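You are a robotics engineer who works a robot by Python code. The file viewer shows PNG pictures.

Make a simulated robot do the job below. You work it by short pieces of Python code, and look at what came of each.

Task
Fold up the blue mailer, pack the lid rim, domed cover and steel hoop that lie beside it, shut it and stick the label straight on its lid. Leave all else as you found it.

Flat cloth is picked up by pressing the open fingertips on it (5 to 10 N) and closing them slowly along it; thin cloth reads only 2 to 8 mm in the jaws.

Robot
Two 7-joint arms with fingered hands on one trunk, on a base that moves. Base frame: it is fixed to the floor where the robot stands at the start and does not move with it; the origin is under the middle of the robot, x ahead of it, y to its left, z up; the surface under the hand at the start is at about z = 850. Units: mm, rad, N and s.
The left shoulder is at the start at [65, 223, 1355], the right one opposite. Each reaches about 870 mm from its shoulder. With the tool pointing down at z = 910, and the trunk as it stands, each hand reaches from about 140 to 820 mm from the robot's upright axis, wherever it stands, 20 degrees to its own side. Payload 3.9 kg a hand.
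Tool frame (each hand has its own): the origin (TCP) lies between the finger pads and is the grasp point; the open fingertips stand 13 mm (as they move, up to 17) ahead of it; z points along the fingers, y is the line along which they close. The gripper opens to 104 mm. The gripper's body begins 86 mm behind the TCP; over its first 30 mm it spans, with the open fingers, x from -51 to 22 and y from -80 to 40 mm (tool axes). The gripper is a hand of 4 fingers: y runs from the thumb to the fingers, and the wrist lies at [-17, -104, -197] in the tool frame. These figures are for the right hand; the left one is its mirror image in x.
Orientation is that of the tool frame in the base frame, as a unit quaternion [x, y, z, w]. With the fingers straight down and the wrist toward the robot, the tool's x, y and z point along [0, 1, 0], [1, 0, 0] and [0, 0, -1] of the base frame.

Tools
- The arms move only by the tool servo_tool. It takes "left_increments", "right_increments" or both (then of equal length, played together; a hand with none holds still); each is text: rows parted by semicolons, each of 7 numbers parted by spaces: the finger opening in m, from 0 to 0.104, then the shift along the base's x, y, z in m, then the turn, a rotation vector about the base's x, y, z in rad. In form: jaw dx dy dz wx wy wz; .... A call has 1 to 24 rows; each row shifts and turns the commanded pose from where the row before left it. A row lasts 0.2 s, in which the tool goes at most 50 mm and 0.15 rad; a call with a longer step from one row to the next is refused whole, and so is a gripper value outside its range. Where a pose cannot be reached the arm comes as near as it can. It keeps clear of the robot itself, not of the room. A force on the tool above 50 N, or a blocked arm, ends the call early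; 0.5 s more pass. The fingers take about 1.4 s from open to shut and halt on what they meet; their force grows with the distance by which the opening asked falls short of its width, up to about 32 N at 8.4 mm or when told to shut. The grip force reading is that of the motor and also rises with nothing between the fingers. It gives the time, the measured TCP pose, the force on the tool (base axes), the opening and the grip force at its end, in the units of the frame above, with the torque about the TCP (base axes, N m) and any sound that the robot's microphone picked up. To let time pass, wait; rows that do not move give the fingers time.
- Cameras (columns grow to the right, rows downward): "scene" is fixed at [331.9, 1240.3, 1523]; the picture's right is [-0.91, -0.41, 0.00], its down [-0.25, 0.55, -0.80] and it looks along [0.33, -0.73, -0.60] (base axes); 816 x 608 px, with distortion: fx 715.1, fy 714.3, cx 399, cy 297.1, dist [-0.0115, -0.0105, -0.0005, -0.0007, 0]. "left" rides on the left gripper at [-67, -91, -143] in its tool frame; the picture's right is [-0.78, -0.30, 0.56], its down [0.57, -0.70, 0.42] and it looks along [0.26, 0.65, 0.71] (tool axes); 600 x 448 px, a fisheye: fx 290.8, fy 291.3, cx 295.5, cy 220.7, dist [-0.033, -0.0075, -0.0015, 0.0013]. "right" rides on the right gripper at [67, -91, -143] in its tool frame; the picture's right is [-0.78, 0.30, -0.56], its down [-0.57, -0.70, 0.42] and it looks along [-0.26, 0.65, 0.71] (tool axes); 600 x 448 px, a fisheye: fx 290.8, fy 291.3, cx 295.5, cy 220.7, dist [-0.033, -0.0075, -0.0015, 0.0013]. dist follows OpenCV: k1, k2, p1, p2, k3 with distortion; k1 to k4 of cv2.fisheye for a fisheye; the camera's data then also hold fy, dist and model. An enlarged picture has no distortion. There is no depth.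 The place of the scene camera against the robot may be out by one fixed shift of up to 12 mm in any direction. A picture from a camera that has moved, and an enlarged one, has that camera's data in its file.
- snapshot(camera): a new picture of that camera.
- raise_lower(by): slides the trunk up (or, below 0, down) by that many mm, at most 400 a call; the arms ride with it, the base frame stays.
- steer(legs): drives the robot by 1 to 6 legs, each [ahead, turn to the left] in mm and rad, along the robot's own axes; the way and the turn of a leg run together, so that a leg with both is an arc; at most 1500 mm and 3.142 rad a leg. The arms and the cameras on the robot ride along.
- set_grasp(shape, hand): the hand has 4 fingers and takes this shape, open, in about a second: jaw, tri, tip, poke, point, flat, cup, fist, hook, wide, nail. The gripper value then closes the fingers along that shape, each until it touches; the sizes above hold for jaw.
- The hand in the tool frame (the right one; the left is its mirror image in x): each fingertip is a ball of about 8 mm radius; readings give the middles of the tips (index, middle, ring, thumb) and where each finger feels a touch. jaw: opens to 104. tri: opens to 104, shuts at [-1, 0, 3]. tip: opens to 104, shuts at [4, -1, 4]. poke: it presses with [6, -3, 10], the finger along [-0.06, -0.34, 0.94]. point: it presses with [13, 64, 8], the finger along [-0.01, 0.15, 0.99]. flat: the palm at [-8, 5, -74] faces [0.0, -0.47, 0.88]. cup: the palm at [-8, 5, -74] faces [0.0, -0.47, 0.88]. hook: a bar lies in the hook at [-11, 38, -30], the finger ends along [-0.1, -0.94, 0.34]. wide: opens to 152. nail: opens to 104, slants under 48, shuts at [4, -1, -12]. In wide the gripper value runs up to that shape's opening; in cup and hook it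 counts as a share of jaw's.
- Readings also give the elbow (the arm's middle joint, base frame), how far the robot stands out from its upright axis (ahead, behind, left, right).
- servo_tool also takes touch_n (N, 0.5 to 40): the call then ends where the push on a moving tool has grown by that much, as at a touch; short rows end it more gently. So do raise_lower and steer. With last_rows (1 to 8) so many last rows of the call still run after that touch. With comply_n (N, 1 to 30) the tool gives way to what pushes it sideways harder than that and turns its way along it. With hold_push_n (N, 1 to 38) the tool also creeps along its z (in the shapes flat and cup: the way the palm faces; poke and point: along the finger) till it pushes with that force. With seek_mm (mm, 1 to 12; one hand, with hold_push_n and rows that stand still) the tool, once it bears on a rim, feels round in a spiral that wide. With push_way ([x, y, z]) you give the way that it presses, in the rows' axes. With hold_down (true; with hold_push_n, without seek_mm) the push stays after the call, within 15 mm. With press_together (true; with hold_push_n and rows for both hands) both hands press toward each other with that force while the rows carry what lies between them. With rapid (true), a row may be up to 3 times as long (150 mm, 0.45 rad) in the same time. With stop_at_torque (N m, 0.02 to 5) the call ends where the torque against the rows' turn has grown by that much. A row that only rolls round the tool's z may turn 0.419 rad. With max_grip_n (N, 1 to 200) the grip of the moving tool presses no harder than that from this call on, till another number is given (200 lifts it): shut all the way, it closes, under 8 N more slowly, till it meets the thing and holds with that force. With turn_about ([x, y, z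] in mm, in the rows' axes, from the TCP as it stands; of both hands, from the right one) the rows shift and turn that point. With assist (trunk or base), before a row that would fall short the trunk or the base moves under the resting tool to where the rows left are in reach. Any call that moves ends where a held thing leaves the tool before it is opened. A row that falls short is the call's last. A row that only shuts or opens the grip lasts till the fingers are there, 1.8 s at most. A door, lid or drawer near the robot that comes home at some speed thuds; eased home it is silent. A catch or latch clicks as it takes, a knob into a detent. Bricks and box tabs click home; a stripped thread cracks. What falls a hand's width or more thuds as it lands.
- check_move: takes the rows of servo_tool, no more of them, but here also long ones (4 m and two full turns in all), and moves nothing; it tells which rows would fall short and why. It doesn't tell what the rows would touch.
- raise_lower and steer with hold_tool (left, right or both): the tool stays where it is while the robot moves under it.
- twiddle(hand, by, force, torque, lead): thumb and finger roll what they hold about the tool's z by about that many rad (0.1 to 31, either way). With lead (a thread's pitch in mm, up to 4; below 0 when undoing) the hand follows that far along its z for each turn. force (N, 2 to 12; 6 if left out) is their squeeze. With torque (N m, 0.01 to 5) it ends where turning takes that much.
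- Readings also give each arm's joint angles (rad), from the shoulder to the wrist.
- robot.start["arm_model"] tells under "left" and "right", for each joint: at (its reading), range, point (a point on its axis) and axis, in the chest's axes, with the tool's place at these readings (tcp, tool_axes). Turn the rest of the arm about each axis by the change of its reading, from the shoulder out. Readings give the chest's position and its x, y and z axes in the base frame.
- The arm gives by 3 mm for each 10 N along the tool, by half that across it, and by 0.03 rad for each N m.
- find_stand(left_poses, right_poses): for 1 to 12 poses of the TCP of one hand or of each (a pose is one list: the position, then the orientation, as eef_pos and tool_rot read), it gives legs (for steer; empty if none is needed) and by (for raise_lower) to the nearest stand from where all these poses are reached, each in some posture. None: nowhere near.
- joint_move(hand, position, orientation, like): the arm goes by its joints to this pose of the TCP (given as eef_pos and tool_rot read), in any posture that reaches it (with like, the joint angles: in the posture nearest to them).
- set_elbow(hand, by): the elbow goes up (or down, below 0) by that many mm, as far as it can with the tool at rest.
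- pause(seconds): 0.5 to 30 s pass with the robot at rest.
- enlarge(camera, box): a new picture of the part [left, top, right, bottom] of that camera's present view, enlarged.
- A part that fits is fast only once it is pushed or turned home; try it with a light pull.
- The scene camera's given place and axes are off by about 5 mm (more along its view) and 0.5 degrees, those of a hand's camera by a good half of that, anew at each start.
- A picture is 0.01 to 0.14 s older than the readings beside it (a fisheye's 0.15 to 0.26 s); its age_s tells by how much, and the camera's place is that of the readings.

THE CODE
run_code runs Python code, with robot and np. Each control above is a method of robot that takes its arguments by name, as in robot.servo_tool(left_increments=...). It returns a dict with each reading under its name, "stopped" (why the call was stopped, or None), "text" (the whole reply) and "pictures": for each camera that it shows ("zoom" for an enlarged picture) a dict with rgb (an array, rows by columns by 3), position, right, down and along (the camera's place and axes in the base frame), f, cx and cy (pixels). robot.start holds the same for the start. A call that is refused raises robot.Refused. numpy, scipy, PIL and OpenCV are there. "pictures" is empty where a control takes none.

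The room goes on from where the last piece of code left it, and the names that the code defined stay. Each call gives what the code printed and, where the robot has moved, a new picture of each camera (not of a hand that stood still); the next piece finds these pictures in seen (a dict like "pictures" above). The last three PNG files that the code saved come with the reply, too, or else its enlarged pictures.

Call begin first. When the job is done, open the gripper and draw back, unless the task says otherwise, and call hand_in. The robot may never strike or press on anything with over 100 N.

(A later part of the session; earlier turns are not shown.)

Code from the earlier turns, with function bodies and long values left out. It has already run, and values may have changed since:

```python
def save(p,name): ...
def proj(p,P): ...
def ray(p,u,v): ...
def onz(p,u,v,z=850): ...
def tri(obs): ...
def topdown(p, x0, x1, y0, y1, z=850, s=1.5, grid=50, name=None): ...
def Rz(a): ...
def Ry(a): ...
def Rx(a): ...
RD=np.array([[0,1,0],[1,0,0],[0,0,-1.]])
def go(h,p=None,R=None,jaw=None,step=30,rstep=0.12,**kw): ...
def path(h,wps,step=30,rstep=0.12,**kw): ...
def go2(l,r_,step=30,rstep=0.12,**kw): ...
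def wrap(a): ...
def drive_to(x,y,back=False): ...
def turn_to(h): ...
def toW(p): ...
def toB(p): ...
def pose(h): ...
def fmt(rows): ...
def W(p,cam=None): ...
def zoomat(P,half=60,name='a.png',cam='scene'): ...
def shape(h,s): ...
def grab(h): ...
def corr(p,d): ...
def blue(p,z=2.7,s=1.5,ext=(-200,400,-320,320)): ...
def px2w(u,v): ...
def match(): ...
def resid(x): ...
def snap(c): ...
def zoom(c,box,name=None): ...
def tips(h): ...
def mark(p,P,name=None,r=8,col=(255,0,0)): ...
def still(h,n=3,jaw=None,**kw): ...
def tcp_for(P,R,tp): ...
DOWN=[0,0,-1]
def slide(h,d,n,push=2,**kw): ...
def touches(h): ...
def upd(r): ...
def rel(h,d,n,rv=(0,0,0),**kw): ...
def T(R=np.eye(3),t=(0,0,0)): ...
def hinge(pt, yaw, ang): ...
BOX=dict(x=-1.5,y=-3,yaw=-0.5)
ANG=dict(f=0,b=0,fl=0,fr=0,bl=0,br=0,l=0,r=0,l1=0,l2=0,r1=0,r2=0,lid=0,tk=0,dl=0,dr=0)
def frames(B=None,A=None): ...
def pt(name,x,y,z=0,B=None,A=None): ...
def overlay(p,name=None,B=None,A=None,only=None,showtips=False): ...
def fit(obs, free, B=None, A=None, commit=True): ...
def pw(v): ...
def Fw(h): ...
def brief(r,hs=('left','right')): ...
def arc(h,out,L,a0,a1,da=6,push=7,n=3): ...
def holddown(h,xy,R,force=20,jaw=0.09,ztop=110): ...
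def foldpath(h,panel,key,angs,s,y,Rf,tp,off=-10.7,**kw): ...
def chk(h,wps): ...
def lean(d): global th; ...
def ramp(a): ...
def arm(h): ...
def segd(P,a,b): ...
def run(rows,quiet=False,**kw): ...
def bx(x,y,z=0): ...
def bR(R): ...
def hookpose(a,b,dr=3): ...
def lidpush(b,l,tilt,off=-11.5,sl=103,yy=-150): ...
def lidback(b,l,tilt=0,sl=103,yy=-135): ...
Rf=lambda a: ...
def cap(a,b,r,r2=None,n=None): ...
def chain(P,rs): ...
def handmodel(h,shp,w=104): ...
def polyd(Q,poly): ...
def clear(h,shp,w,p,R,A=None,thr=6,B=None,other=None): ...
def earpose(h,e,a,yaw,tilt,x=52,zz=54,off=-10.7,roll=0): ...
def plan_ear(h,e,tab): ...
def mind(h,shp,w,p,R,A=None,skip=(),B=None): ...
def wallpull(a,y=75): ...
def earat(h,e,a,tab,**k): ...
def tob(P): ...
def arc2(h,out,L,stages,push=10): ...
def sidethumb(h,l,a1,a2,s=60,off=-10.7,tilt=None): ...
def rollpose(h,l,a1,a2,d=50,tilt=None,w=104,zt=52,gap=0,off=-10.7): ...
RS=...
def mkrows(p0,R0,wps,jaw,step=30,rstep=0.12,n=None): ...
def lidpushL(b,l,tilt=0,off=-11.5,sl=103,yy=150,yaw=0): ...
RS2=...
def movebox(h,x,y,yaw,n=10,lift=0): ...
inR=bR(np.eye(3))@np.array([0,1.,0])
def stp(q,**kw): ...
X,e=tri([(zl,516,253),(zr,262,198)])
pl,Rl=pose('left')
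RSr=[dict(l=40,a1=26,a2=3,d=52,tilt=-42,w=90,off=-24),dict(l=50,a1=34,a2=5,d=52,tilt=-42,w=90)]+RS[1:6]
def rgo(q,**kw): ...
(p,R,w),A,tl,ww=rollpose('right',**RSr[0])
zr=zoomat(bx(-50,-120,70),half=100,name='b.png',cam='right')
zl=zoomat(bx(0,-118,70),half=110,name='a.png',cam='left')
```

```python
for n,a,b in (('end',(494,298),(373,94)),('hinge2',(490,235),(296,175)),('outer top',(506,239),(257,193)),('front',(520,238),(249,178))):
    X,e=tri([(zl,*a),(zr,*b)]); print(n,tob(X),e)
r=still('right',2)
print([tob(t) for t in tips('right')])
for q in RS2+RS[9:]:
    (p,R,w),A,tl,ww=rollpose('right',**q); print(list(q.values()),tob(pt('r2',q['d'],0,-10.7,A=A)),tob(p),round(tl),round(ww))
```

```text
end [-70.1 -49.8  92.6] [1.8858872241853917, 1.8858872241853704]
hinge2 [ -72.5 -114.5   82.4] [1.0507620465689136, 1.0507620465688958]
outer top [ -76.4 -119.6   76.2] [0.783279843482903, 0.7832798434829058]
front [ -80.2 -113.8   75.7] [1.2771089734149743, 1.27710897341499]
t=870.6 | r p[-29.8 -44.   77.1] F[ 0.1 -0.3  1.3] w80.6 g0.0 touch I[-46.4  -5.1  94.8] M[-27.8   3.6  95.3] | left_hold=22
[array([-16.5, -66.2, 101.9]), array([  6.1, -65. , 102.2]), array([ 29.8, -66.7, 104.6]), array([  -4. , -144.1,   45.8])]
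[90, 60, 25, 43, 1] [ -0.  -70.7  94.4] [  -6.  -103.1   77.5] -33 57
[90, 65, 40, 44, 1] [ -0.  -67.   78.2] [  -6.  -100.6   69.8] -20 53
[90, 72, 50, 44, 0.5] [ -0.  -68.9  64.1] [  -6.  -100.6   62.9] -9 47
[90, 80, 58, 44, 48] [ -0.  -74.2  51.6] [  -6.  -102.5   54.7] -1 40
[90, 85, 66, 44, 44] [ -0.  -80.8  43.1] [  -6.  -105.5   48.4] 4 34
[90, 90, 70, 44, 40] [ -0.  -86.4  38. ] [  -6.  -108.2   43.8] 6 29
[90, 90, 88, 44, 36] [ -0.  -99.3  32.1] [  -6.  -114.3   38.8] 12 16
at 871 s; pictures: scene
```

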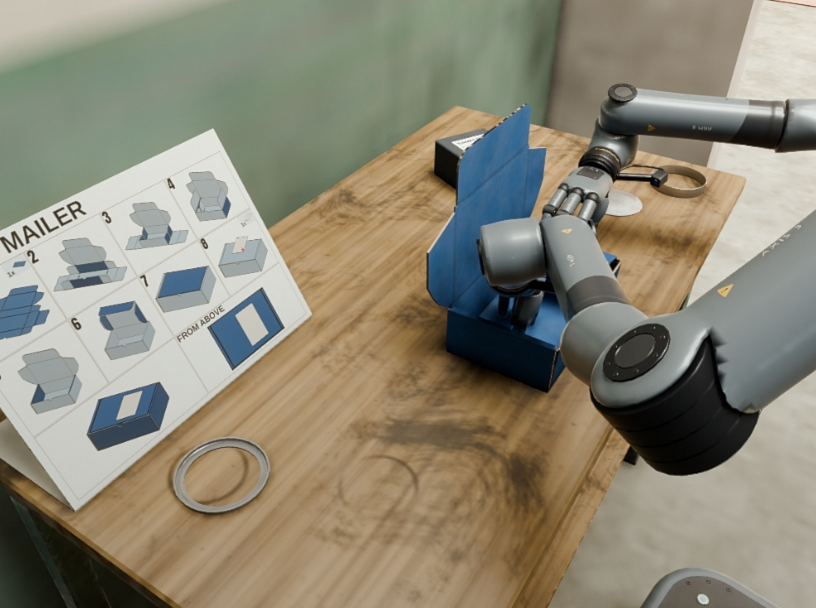

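```python
for q in RS2:
    r=rgo(q); r=still('right',1,quiet=True)
    print([tob(t) for t in tips('right')[[0,1,3]]])
    if r['stopped'] or np.linalg.norm(Fw('right'))>14: break
zr=zoomat(bx(-50,-120,70),half=100,name='b.png',cam='right')
zl=zoomat(bx(0,-118,50),half=110,name='a.png',cam='left')
```

```text
t=871.3 | r p[-33.5 -42.4  77.4] F[ 0.9 -4.6 -0.3] w55.5 g29.1 touch I[-50.1 -10.1  86. ] T[-31.3 -59.6  57.1] | left_hold=22
[array([-15.5, -80.7,  89.2]), array([  4.8, -80.4,  90.7]), array([  -6. , -125.4,   61.7])]
t=874.0 | r p[-34.5 -36.5  66.5] F[0.1 0.4 1.1] w55.3 g0.1 touch I[-49.2  -6.4  68.7] M[-28.2   2.9  65.6] | left_hold=22
[array([-17.6, -64.1,  74.5]), array([  2.6, -64. ,  74.4]), array([  -8.1, -130.8,   51.4])]
t=876.0 | r p[-31. -40.  65.] F[-1.2  0.3  0.5] w41.9 g2.7 touch I[-43.5 -16.4  59.3] M[-24.9  -9.   56.7] R[ -0.2 -10.6  59.5] T[-27.6 -60.9  59.3] | left_hold=22
[array([-14.7, -72.4,  66. ]), array([  6.4, -70.5,  65.6]), array([  -4.8, -128.1,   58.5])]
t=877.5 | r p[-30.8 -40.5  54. ] F[ 0.2 -0.2  3.1] w35.7 g2.0 touch I[-43.  -22.3  46.7] T[-27.5 -56.9  50.1] | left_hold=22
[array([-13.1, -76.9,  51.1]), array([  5.4, -76.5,  50.6]), array([  -5.1, -128.1,   50.4])]
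t=878.8 | r p[-31.  -43.4  47.3] F[-0.2 -0.8  1.8] w30.2 g2.9 touch I[-42.5 -28.2  39.1] T[-28.6 -57.2  46.3] | left_hold=22
[array([-16.1, -83.2,  41. ]), array([  6. , -81.7,  40.8]), array([  -5.4, -129.2,   45.5])]
at 879 s; pictures: scene, right, b.png, a.png
```

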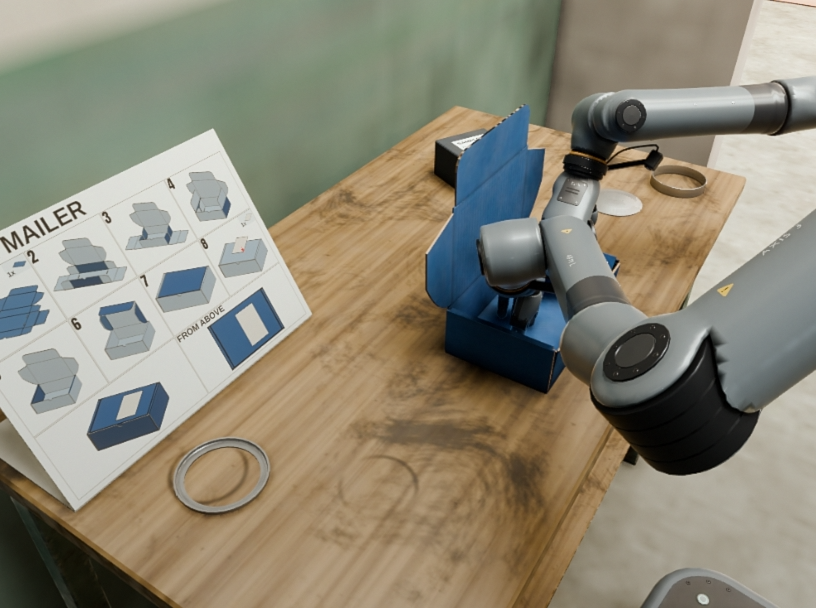

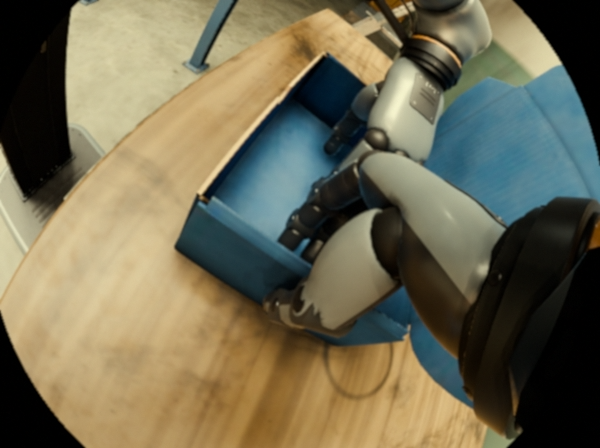

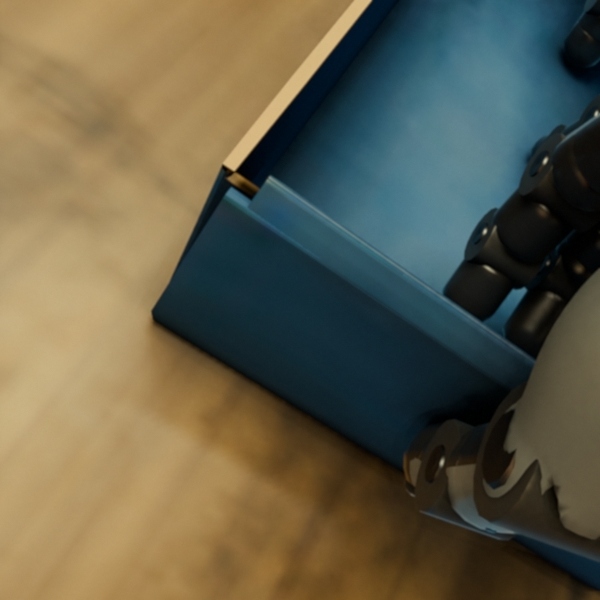

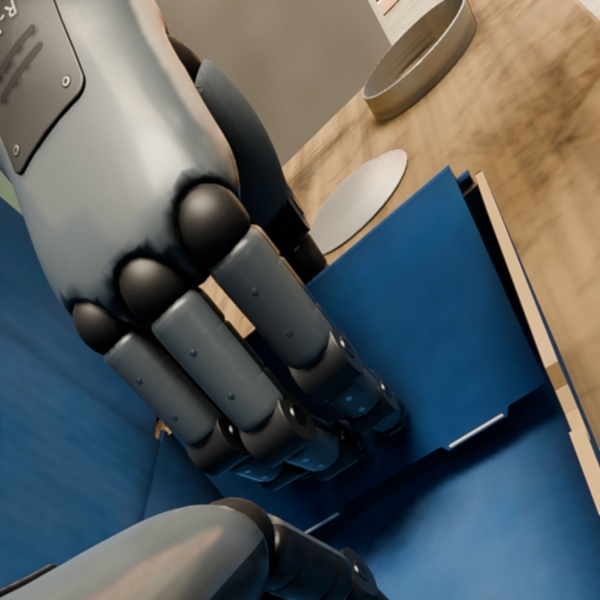

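```python
BOX['y']+=3.5
def pinchR(Y,z,tilt,jaw,X=-6,**kw):
    return go('right',bx(X,Y,z),bR(Rz(90)@Ry(tilt)@RD),jaw=jaw,step=4,**kw)
r=pinchR(-111,36,4,0.028)
if not r['stopped']: r=pinchR(-114,26,3,0.020)
if not r['stopped']: r=pinchR(-117.5,24,3,0.012,max_grip_n=22)
if not r['stopped']: r=still('right',4,jaw=0.0)
print([tob(t) for t in tips('right')])
zl=zoomat(bx(-38,-113,3),half=40,name='a.png',cam='left')
zl2=zoomat(bx(-60,-116,76),half=40,name='b.png',cam='left')
zr=zoomat(bx(-60,-116,76),half=60,name='c.png',cam='right')
```

```text
t=880.5 | r p[-30.8 -45.1  37.5] F[-0.2  1.3  2.9] w25.8 g1.4 touch I[-40.5 -33.8  30.8] R[ -1.9 -29.1  33.6] T[-30.3 -56.1  36.4] | left_hold=22
t=881.8 | r p[-30.4 -49.3  26.9] F[-0.1  0.9  4.8] w18.4 g3.9 touch I[-39.3 -41.6  21.7] M[-21.  -39.4  22.1] R[ -1.1 -36.4  25.2] T[-29.3 -56.8  26.1] | left_hold=22
t=882.7 | r p[-29.8 -52.8  22.8] F[-0.  -2.3  3.5] w14.0 g18.6 touch I[-38.6 -47.2  19.1] M[-20.3 -44.3  19.9] R[ -0.  -40.6  22.9] T[-29.6 -55.6  23.2] | left_hold=22
t=883.6 | r p[-29.9 -53.1  23.3] F[ 0.1 -2.8  3.7] w10.7 g21.7 touch I[-38.7 -48.8  18.8] M[-19.7 -45.9  19.8] R[ -1.5 -42.7  22.5] T[-29.3 -55.9  22.4] | left_hold=22
[array([ -14.7, -107.7,   19.8]), array([   4. , -107.2,   19.6]), array([  24. , -105.9,   23. ]), array([  -6.9, -127.1,   22.7])]
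at 884 s; pictures: scene, right, a.png, b.png, c.png
```

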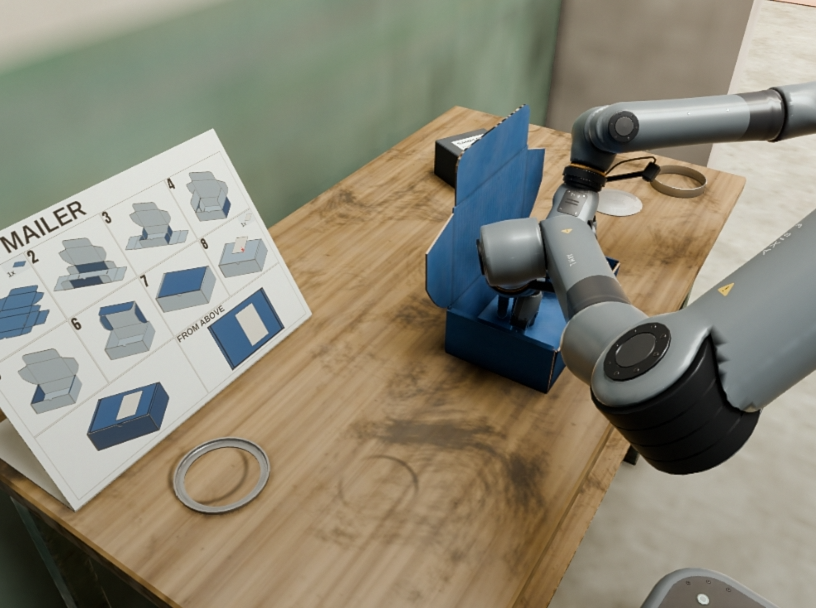

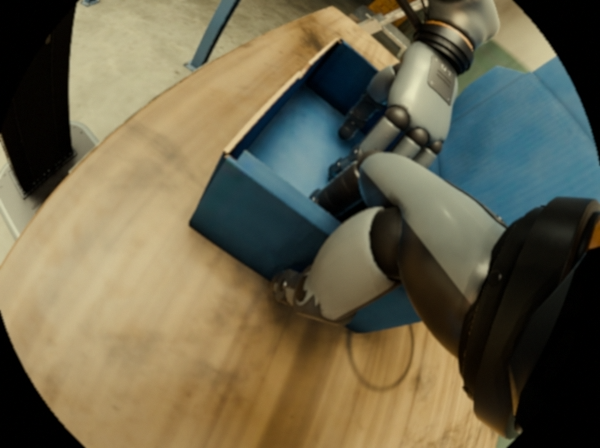

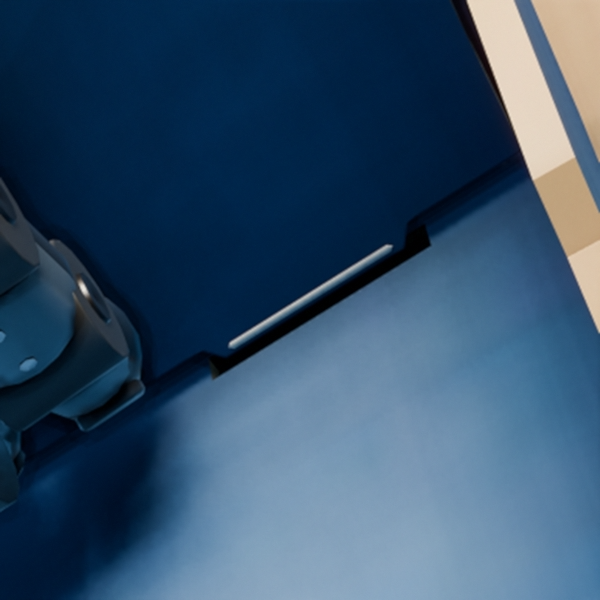

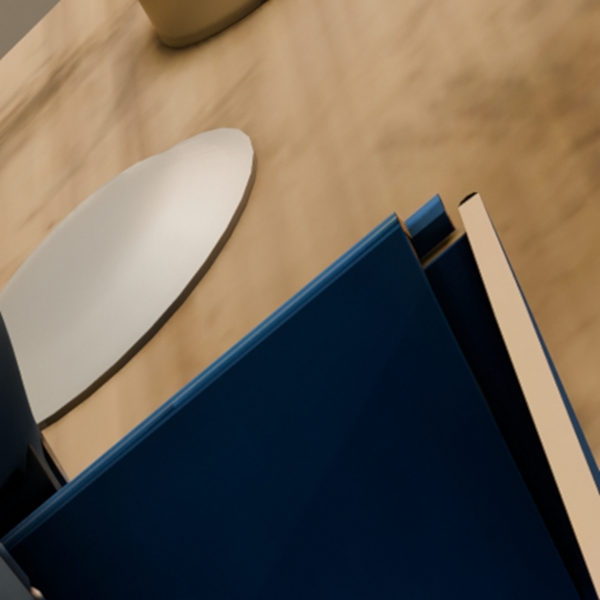

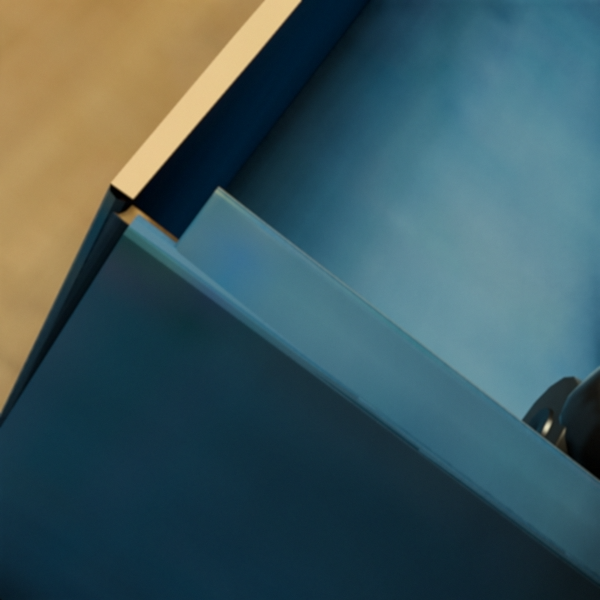

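```python
X,e=tri([(zl2,394,213),(zr,219,187)]); print('ridge',tob(X),e)
p0,R0=pose('left')
r=go('left',p0+[0,0,12],R0,step=6)
r=go('left',bx(-30,40,135),bR(Rz(-60)@RD))
PTl=np.array([-12.8,64,-1.1])
if not r['stopped']:
    shape('left','point')
    Rp=bR(Rz(-30)@RD); pp=tcp_for(bx(-50,-111,112),Rp,PTl)
    pr_,Rr_=pose('right'); print(clear('left','point',104,pp-[0,0,28],Rp,dict(r=90,r1=90,r2=90),thr=10,other=('right','jaw',10,pr_,Rr_)))
    chk('left',[(pp+[0,0,20],Rp),(pp,Rp),(pp-[0,0,35],Rp)])
    r=go('left',pp+[0,0,15],Rp)
    r=go('left',pp,Rp)
    print(tob(tips('left')[0]))
ANG.update(r=90,r1=90,r2=90)
zl=zoomat(bx(-60,-116,76),half=50,name='a.png',cam='left')
zr=zoomat(bx(-60,-116,76),half=60,name='b.png',cam='right')
```

```text
ridge [ -74.5 -113.9   80.1] [0.34199403103653697, 0.3419940310365387]
t=884.6 STOP:stopped in row 2 (left hand): the held thing left the tool; the commanded pose is now the measured o | l p[-44.8 102.8  16.4] F[ 0.2 -0.2  2.6] w44.0 g0.1 touch I[-43.8  68.1   3.6] T[-63.2 134.2   3.5]
t=886.0 | l p[-79.  100.2 134.6] F[-0.4  0.3  0.3] w45.8 g0.0
left point [[-13.0, 67.1, -2.5], [11.0, -7.4, -50.4], [30.3, -10.6, -56.7], [-21.3, 31.6, -25.6]] 0.1 None
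I-fr 1, I-r 4, I-r1 -4, I-r2 -1
every row is in reach
left fingertips at the last pose, as now bent (base frame): [[438.0, 291.0, 927.0], [394.0, 355.0, 976.0], [404.0, 372.0, 982.0], [406.0, 306.0, 951.0]]
t=889.2 | l p[-130.   -18.5  126.3] F[-0.8 -0.5  0.3] w0.1 g0.0
t=889.8 | l p[-130.2  -17.8  110.3] F[ 0.2 -0.1  0.1] w0.1 g0.1
[ -52.4 -111.3  108.9]
at 890 s; pictures: scene, left, a.png, b.png
```

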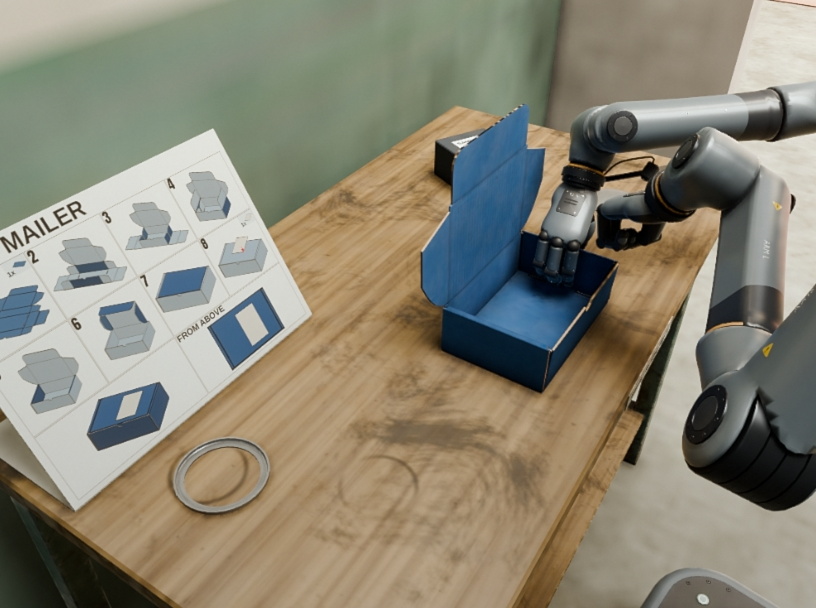

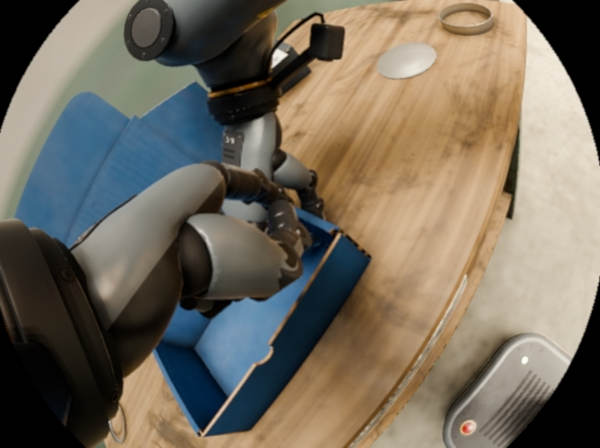

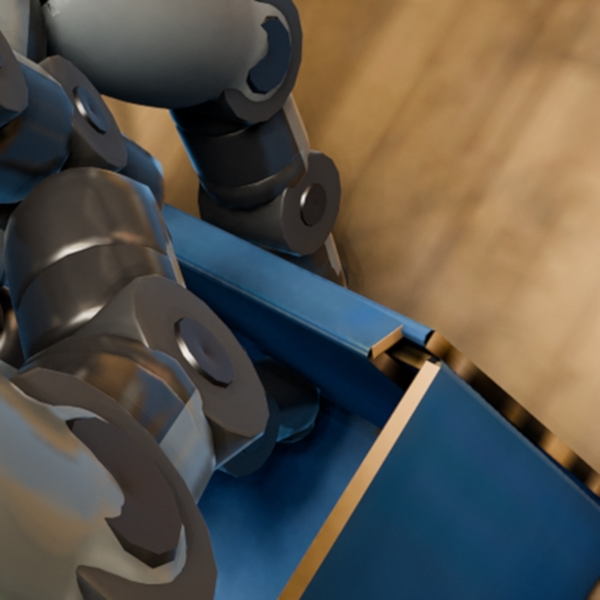

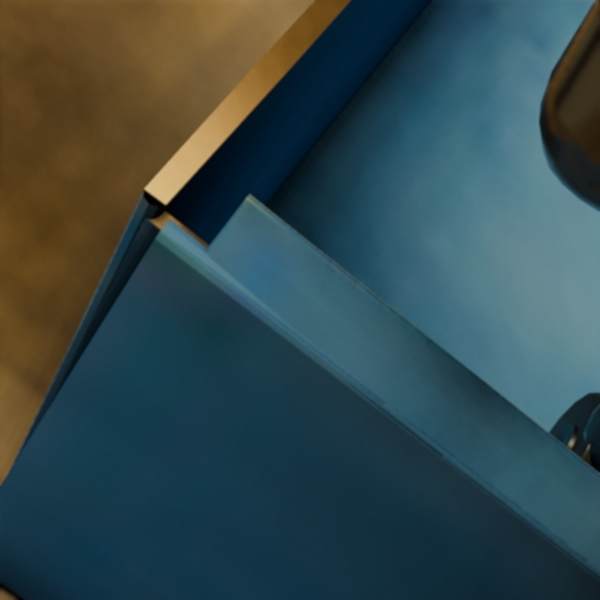

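```python
X,e=tri([(zl,369,355),(zr,249,195)]); print('ridge',tob(X),e); Yr=tob(X)[1]
X2,e=tri([(zl,403,326),(zr,209,246)]); print('outer',tob(X2),e)
pl,Rl=pose('left'); PTl=(tips('left')[0]-pl)@Rl; print(PTl)
r=go('left',tcp_for(bx(-48,Yr-2,94),Rp,PTl),Rp,step=10)
r=go('left',tcp_for(bx(-48,Yr-2,80),Rp,PTl),Rp,step=2,touch_n=4)
print(tob(tips('left')[0]))
for F,dy in ((12,0),(22,1.5),(32,2.5)):
    r=slide('left',bR(np.eye(3))@np.array([-dy*0.6,dy,0]),6,push=F)
    print(F,tob(tips('left')[0]))
    if r['stopped']: break
zl=zoomat(bx(-60,-116,76),half=50,name='a.png',cam='left')
zr=zoomat(bx(-60,-116,76),half=60,name='b.png',cam='right')
```

```text
ridge [ -73.6 -112.2   77.5] [2.5042976330940188, 2.5042976330940174]
outer [ -73.8 -118.1   74.7] [2.5693557383004073, 2.569355738300375]
[-13.6  63.    0.7]
t=890.6 | l p[-124.   -21.1   93.5] F[-0.4 -0.  -0.1] w0.1 g0.0
t=892.6 STOP:stopped in row 7 (left hand): the force on the tool changed by as much as was asked; the commanded p | l p[-126.3  -18.6   86. ] F[ 0.2 -0.1  2. ] w0.1 g0.0 touch I[-71.5 -53.2  80.8]
[ -48.4 -112.5   85.7]
t=894.3 | l p[-125.3  -20.8   82.8] F[-1.4  1.4  9.1] w95.9 g0.0 touch I[-67.  -54.7  79.5]
12 [ -46.8 -114.8   85.2]
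t=896.0 | l p[-125.3  -23.2   78.1] F[-0.8 -4.1 17.8] w0.0 g0.1 touch I[-67.9 -58.   79.6]
22 [ -45.4 -119.6   83.6]
t=897.7 | l p[-126.3  -21.8   53.8] F[-1.7 -4.8 25.6] w96.1 g0.1 touch I[-82.3 -45.2  76.3] M[-103.   -18.7   76.4] T[-103.   -43.1   77.5]
32 [ -56.1 -111.    52.7]
at 898 s; pictures: scene, right, left, a.png, b.png
```

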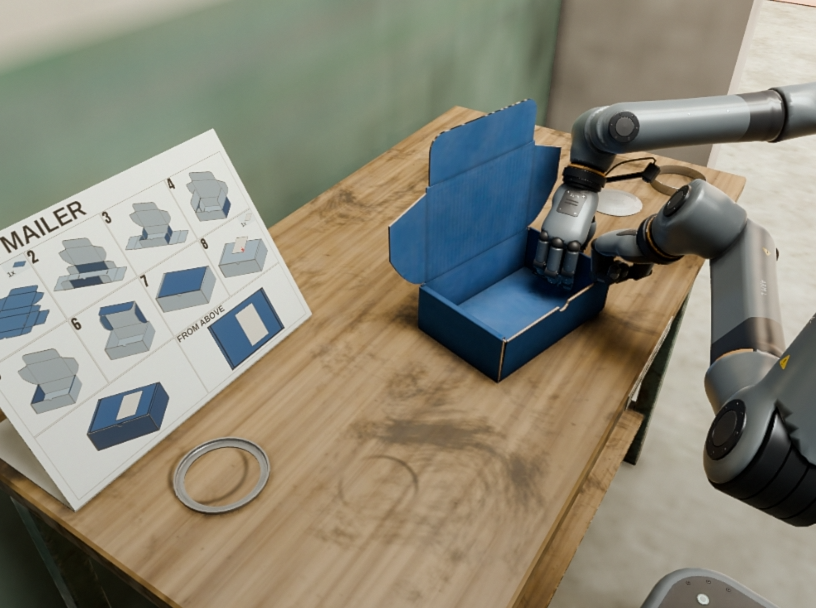

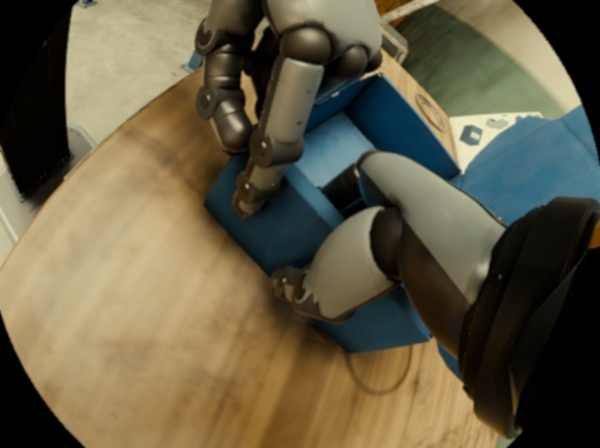

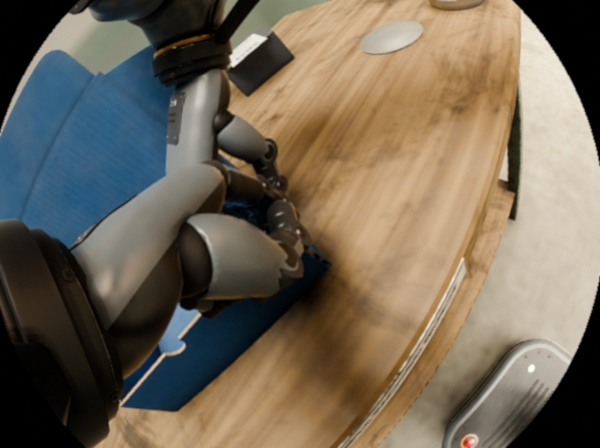

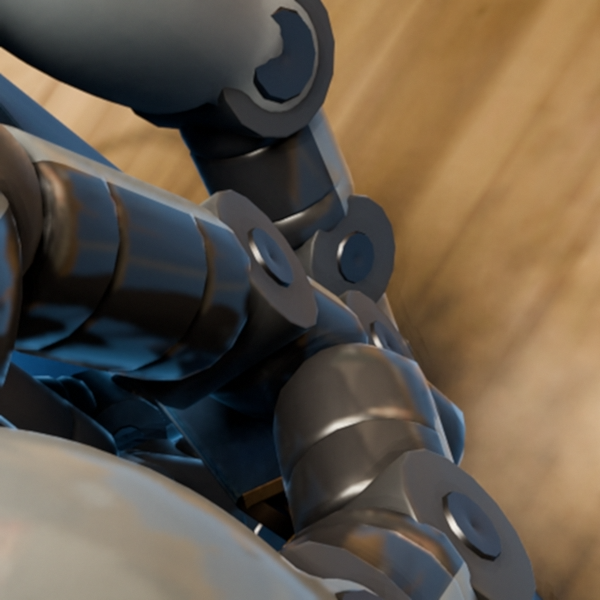

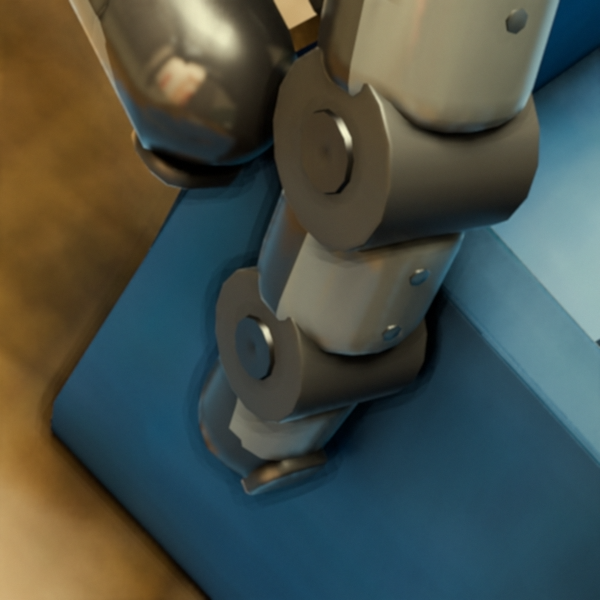

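```python
r=rel('left',[0,0,12],4)
r=rel('left',[0,0,50],4)
r=still('right',2)
print([t for t in tips('right')])
r=go('left',[-130,70,150],Rz(-60)@RD)
zs=zoomat(bx(0,0,40),half=130,name='c.png',cam='scene')
zl=zoomat(bx(0,-100,40),half=110,name='a.png',cam='left')
zr=zoomat(bx(-60,-116,56),half=90,name='b.png',cam='right')
```

```text
t=899.0 | l p[-128.9  -19.5   54.1] F[-0.8 -4.4  7. ] w0.0 g0.0 touch I[-78.2 -45.5  75.2] M[-102.6  -17.7   76.7] T[-102.9  -43.9   76.1]
t=900.3 | l p[-129.4  -15.6   99.6] F[-0.3 -0.5 -0.2] w95.8 g0.1
t=901.4 | r p[-29.2 -53.2  25.4] F[-0.2 -0.6  0.7] w10.4 g22.2 touch I[-37.9 -47.9  22.8] M[-19.2 -47.2  22. ] R[ -0.3 -44.4  24.7] T[-26.9 -56.6  24.5]
[array([-39.5, -43.7,  21.7]), array([-19.6, -41.3,  21.8]), array([ -0.7, -38.5,  26.2]), array([-26.5, -62. ,  24.7])]
t=903.0 | l p[-128.9   68.9  150.4] F[-0.8 -0.8  0.8] w0.1 g0.1
at 903 s; pictures: scene, right, left, c.png, a.png, b.png
```

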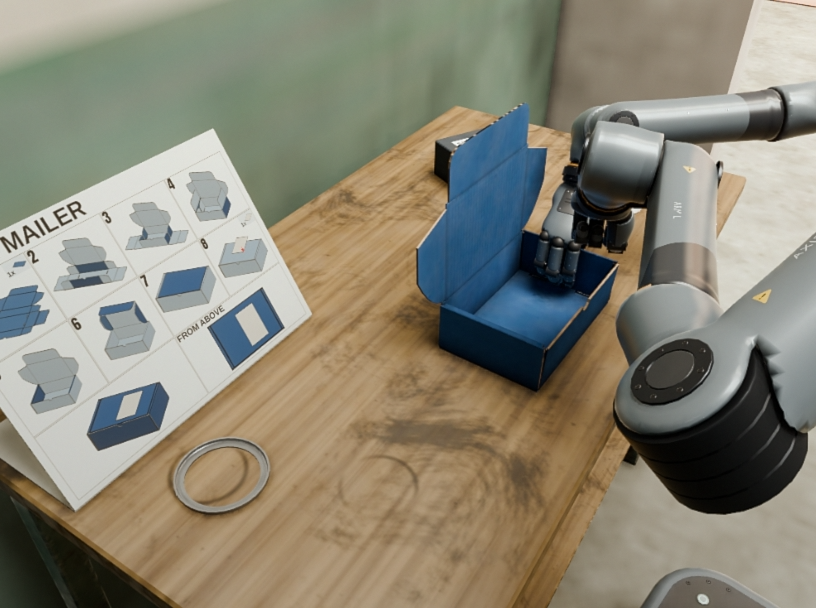

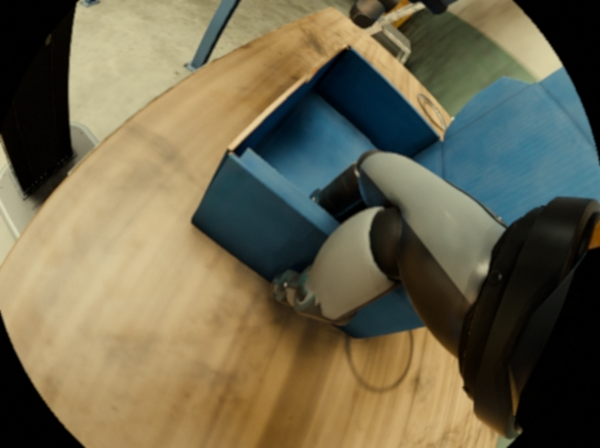

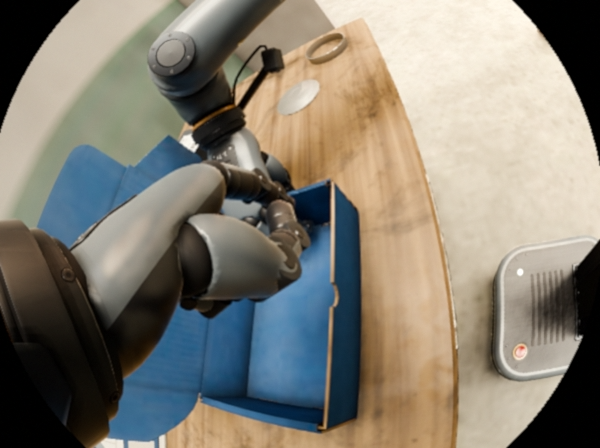

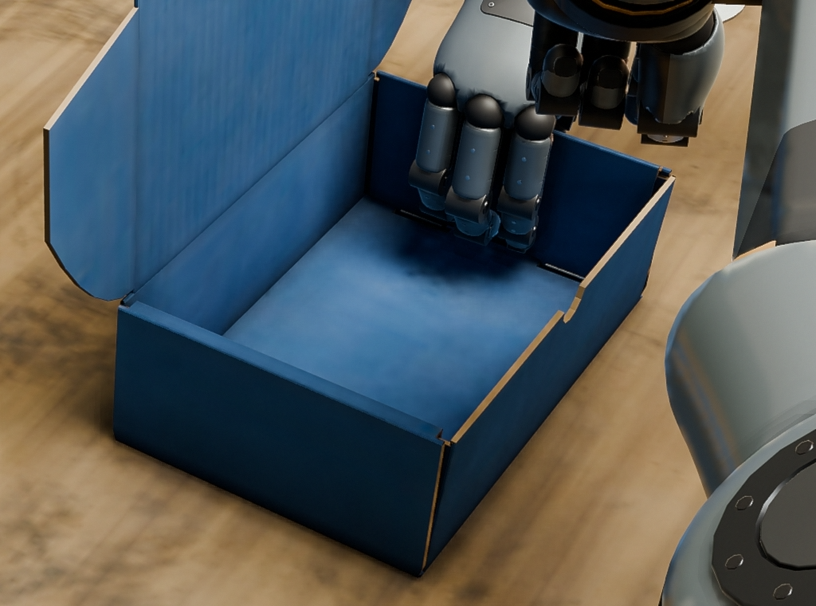

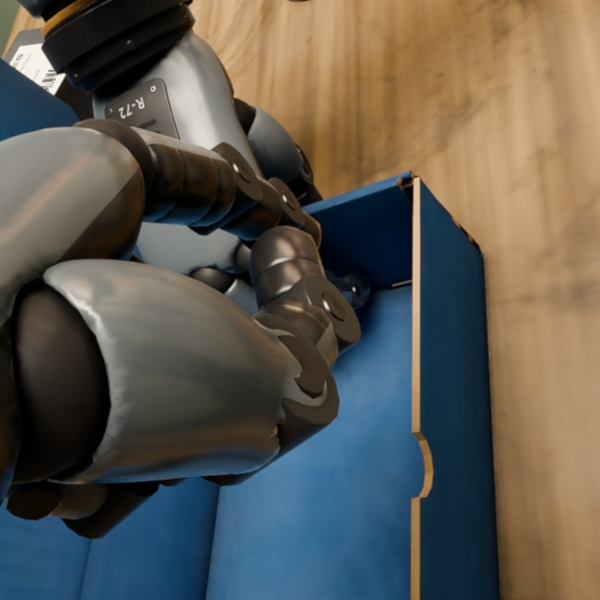

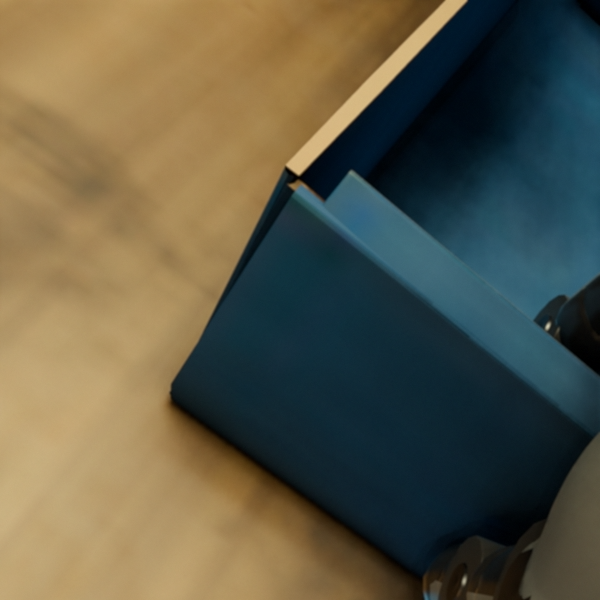

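```python
fit([(zs,(419,577),'base',(-77,121,-2.7)),(zs,(113,439),'base',(77,121,-2.7)),(zr,(170,400),'base',(-77,-121,-2.7))],['x','y','yaw'])
Rp=bR(Rz(0)@RD); pp=tcp_for(bx(-52,-110,110),Rp,PTl)
pr_,Rr_=pose('right'); print(clear('left','point',104,pp-[0,0,28],Rp,thr=10,other=('right','jaw',10,pr_,Rr_)))
chk('left',[(pp+[0,0,20],Rp),(pp,Rp),(pp-[0,0,35],Rp)])
r=go('left',pp+[-15,0,20],Rp)
r=go('left',pp,Rp)
print(tob(tips('left')[0]))
zl=zoomat(bx(-66,-116,76),half=40,name='a.png',cam='left')
zr=zoomat(bx(-60,-116,76),half=60,name='b.png',cam='right')
```

```text
{'x': np.float64(-34.4), 'y': np.float64(64.6), 'yaw': np.float64(6.6)} res [0.6 0.8 1.2]
I-fr 2, I-r 5, I-r1 -3, I-r2 -2
every row is in reach
left fingertips at the last pose, as now bent (base frame): [[437.0, 297.0, 926.0], [372.0, 333.0, 982.0], [373.0, 352.0, 987.0], [404.0, 297.0, 953.0]]
t=905.6 | l p[-152.7  -43.6  129.6] F[ 0.3 -0.   0.4] w0.1 g0.0
t=906.3 | l p[-138.   -45.2  110.9] F[-0.4 -0.3 -0.1] w0.1 g0.0
[ -52.7 -109.6  110.6]
at 906 s; pictures: scene, left, a.png, b.png
```

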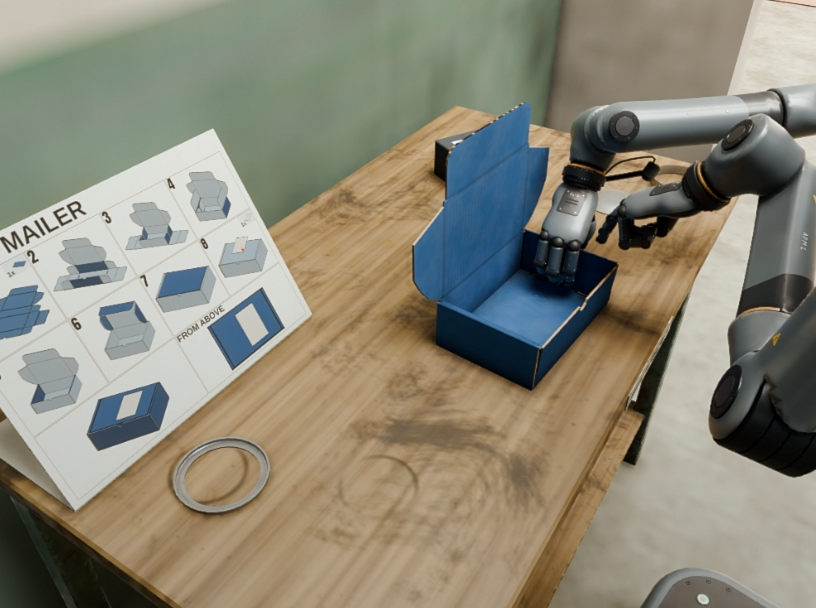

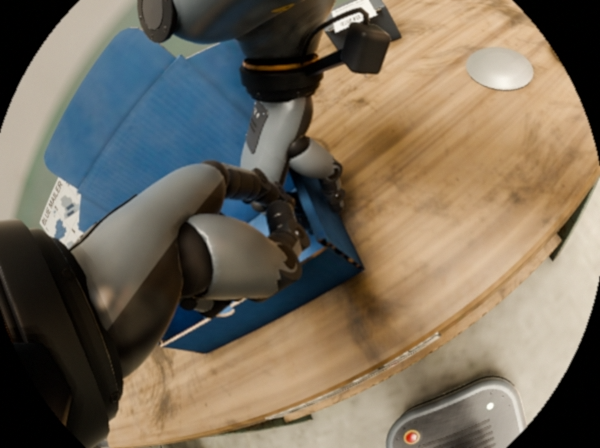

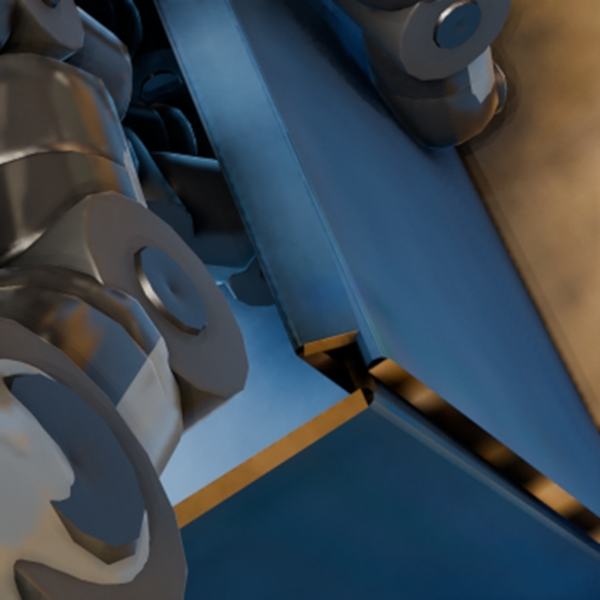

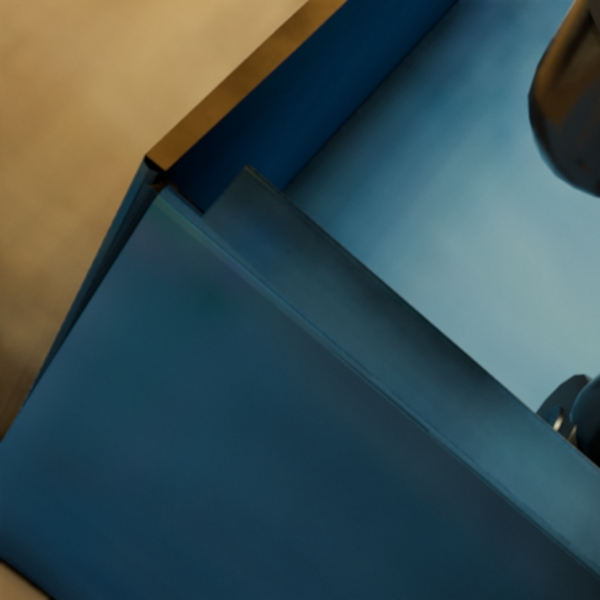

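```python
X,e=tri([(zl,299,349),(zr,247,167)]); print('ridge',tob(X),e); Yr=tob(X)[1]
X2,e=tri([(zl,357,332),(zr,203,215)]); print('outer',tob(X2),e)
# ridge direction from the right camera
P2=onz(zr,598,466,X[2]); print(tob(P2))
Yr=np.interp(-52,[tob(X)[0],tob(P2)[0]],[tob(X)[1],tob(P2)[1]]); print('Yr',Yr)
pl,Rl=pose('left'); PTl=(tips('left')[0]-pl)@Rl
r=go('left',tcp_for(bx(-54,Yr-0.5,94),Rp,PTl),Rp,step=10)
r=go('left',tcp_for(bx(-54,Yr-0.5,80),Rp,PTl),Rp,step=2,touch_n=4)
print(tob(tips('left')[0]), [tob(t) for t in touches('left') if t is not None])
r=still('left',4,hold_push_n=10,push_way=DOWN)
print(tob(tips('left')[0]), [tob(t) for t in touches('left') if t is not None], Fw('left')@bR(np.eye(3)))
zl=zoomat(bx(-66,-116,76),half=40,name='a.png',cam='left')
zr=zoomat(bx(-60,-116,76),half=60,name='b.png',cam='right')
```

```text
ridge [ -74.4 -114.5   82.3] [1.5281164162864078, 1.5281164162863714]
outer [ -74.7 -120.    79.4] [1.5254513142238504, 1.5254513142238624]
[ -28.9 -113.8   82.3]
Yr -114.14526572048598
t=907.0 | l p[-140.   -50.2   94.2] F[ 0.3 -0.1  0.2] w0.1 g0.1
t=909.0 STOP:stopped in row 7 (left hand): the force on the tool changed by as much as was asked; the commanded p | l p[-136.9  -50.8   88. ] F[-0.5 -0.3  1.3] w0.1 g0.1 touch I[-72.7 -54.8  82.6]
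[ -52.4 -115.8   87.8] [array([ -51.7, -114.1,   82.6])]
t=910.1 | l p[-138.7  -50.8   84.5] F[-2.1  0.4  7. ] w0.1 g0.0 touch I[-69.5 -54.1  81.1]
[ -53. -116.   85.] [array([ -48.4, -113.9,   81.1])] [-2.2  1.6  8.5]
at 910 s; pictures: scene, left, a.png, b.png
```

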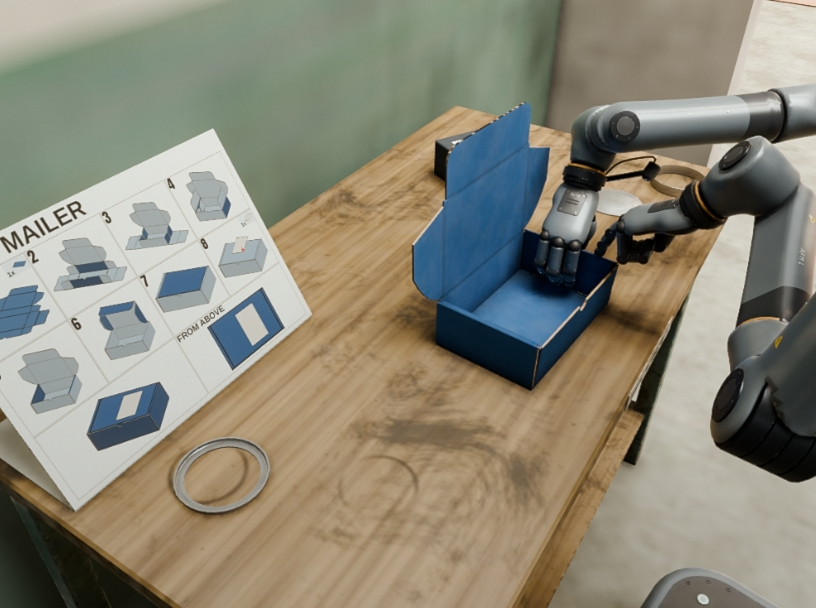

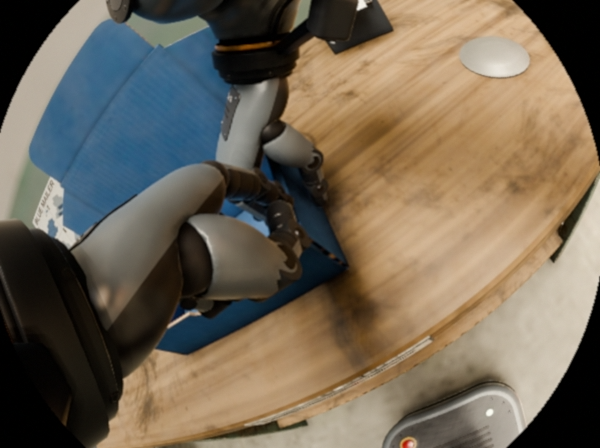

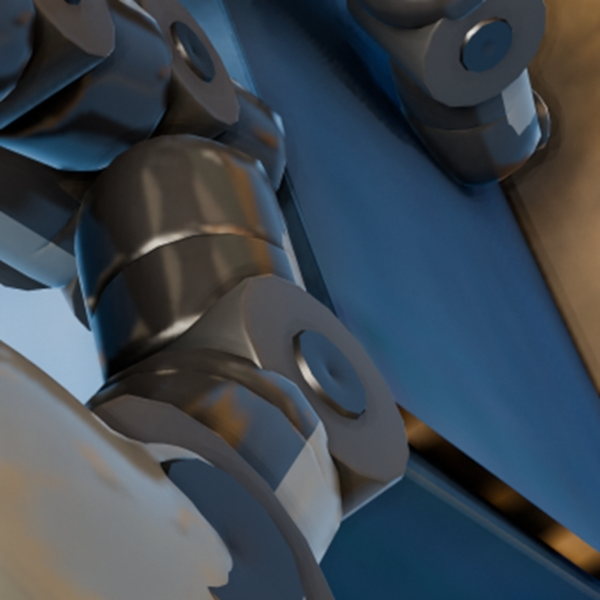

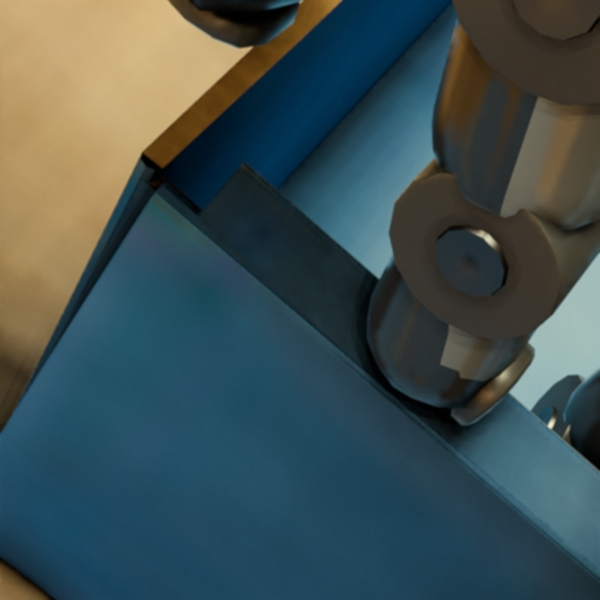

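```python
Rb=bR(np.eye(3))
r=rel('left',[0,0,6],2,quiet=True)
r=rel('left',Rb@np.array([0,2.8,0]),2,quiet=True)
r=rel('left',[0,0,-10],5,touch_n=4,quiet=True)
def rep(h='left'):
    t=tob(tips(h)[0]); c=touches(h); c=tob(c[0]) if c and c[0] is not None else None; f=Fw(h)@Rb; print('   tip',t,'contact',c,'F',f); return t,c,f
t0,c,f=rep()
for F in (8,13,18,23,28,32):
    dy=float(np.clip(f[1]*0.4,-1.2,1.2)) if abs(f[1])>1 else 0
    r=slide('left',Rb@np.array([-0.7,dy,0]),3,push=F,quiet=True)
    t,c,f=rep()
    if r['stopped'] or abs(t[1]-t0[1])>4 or t[2]<79: print('abort'); break
zr=zoomat(bx(-60,-116,76),half=60,name='b.png',cam='right')
zs=zoomat(bx(0,-110,20),half=60,name='c.png',cam='scene')
```

```text
t=912.9 STOP:stopped in row 3 (left hand): the force on the tool changed by as much as was asked; the commanded p | l p[-138.6  -47.3   87.2] F[-0.2  0.2  1.3] w95.9 g0.1 touch I[-76.4 -53.4  81.9]
   tip [ -54.8 -113.3   88.4] contact [ -55.2 -112.4   81.9] F [-0.1  0.2  1.3]
   tip [ -52.3 -112.5   87.4] contact [ -50.3 -112.8   80.9] F [-1.1 -0.6  6.2]
   tip [ -53.2 -113.6   85.8] contact [ -50.3 -113.    81. ] F [-1.6  1.6 10.5]
   tip [ -54.4 -112.6   86.3] contact [ -51.1 -113.8   81.2] F [-2.3  1.3 15.3]
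   tip [ -54.1 -112.3   87.1] contact [ -50.8 -111.7   81.9] F [-2.6  3.  20.9]
   tip [ -53.8 -111.9   84.7] contact [ -48.9 -111.5   80.5] F [-3.1  1.1 25.2]
   tip [ -53.3 -112.5   83.9] contact [ -48.3 -112.2   79. ] F [-2.1  1.3 28.8]
at 919 s; pictures: scene, left, b.png, c.png
```

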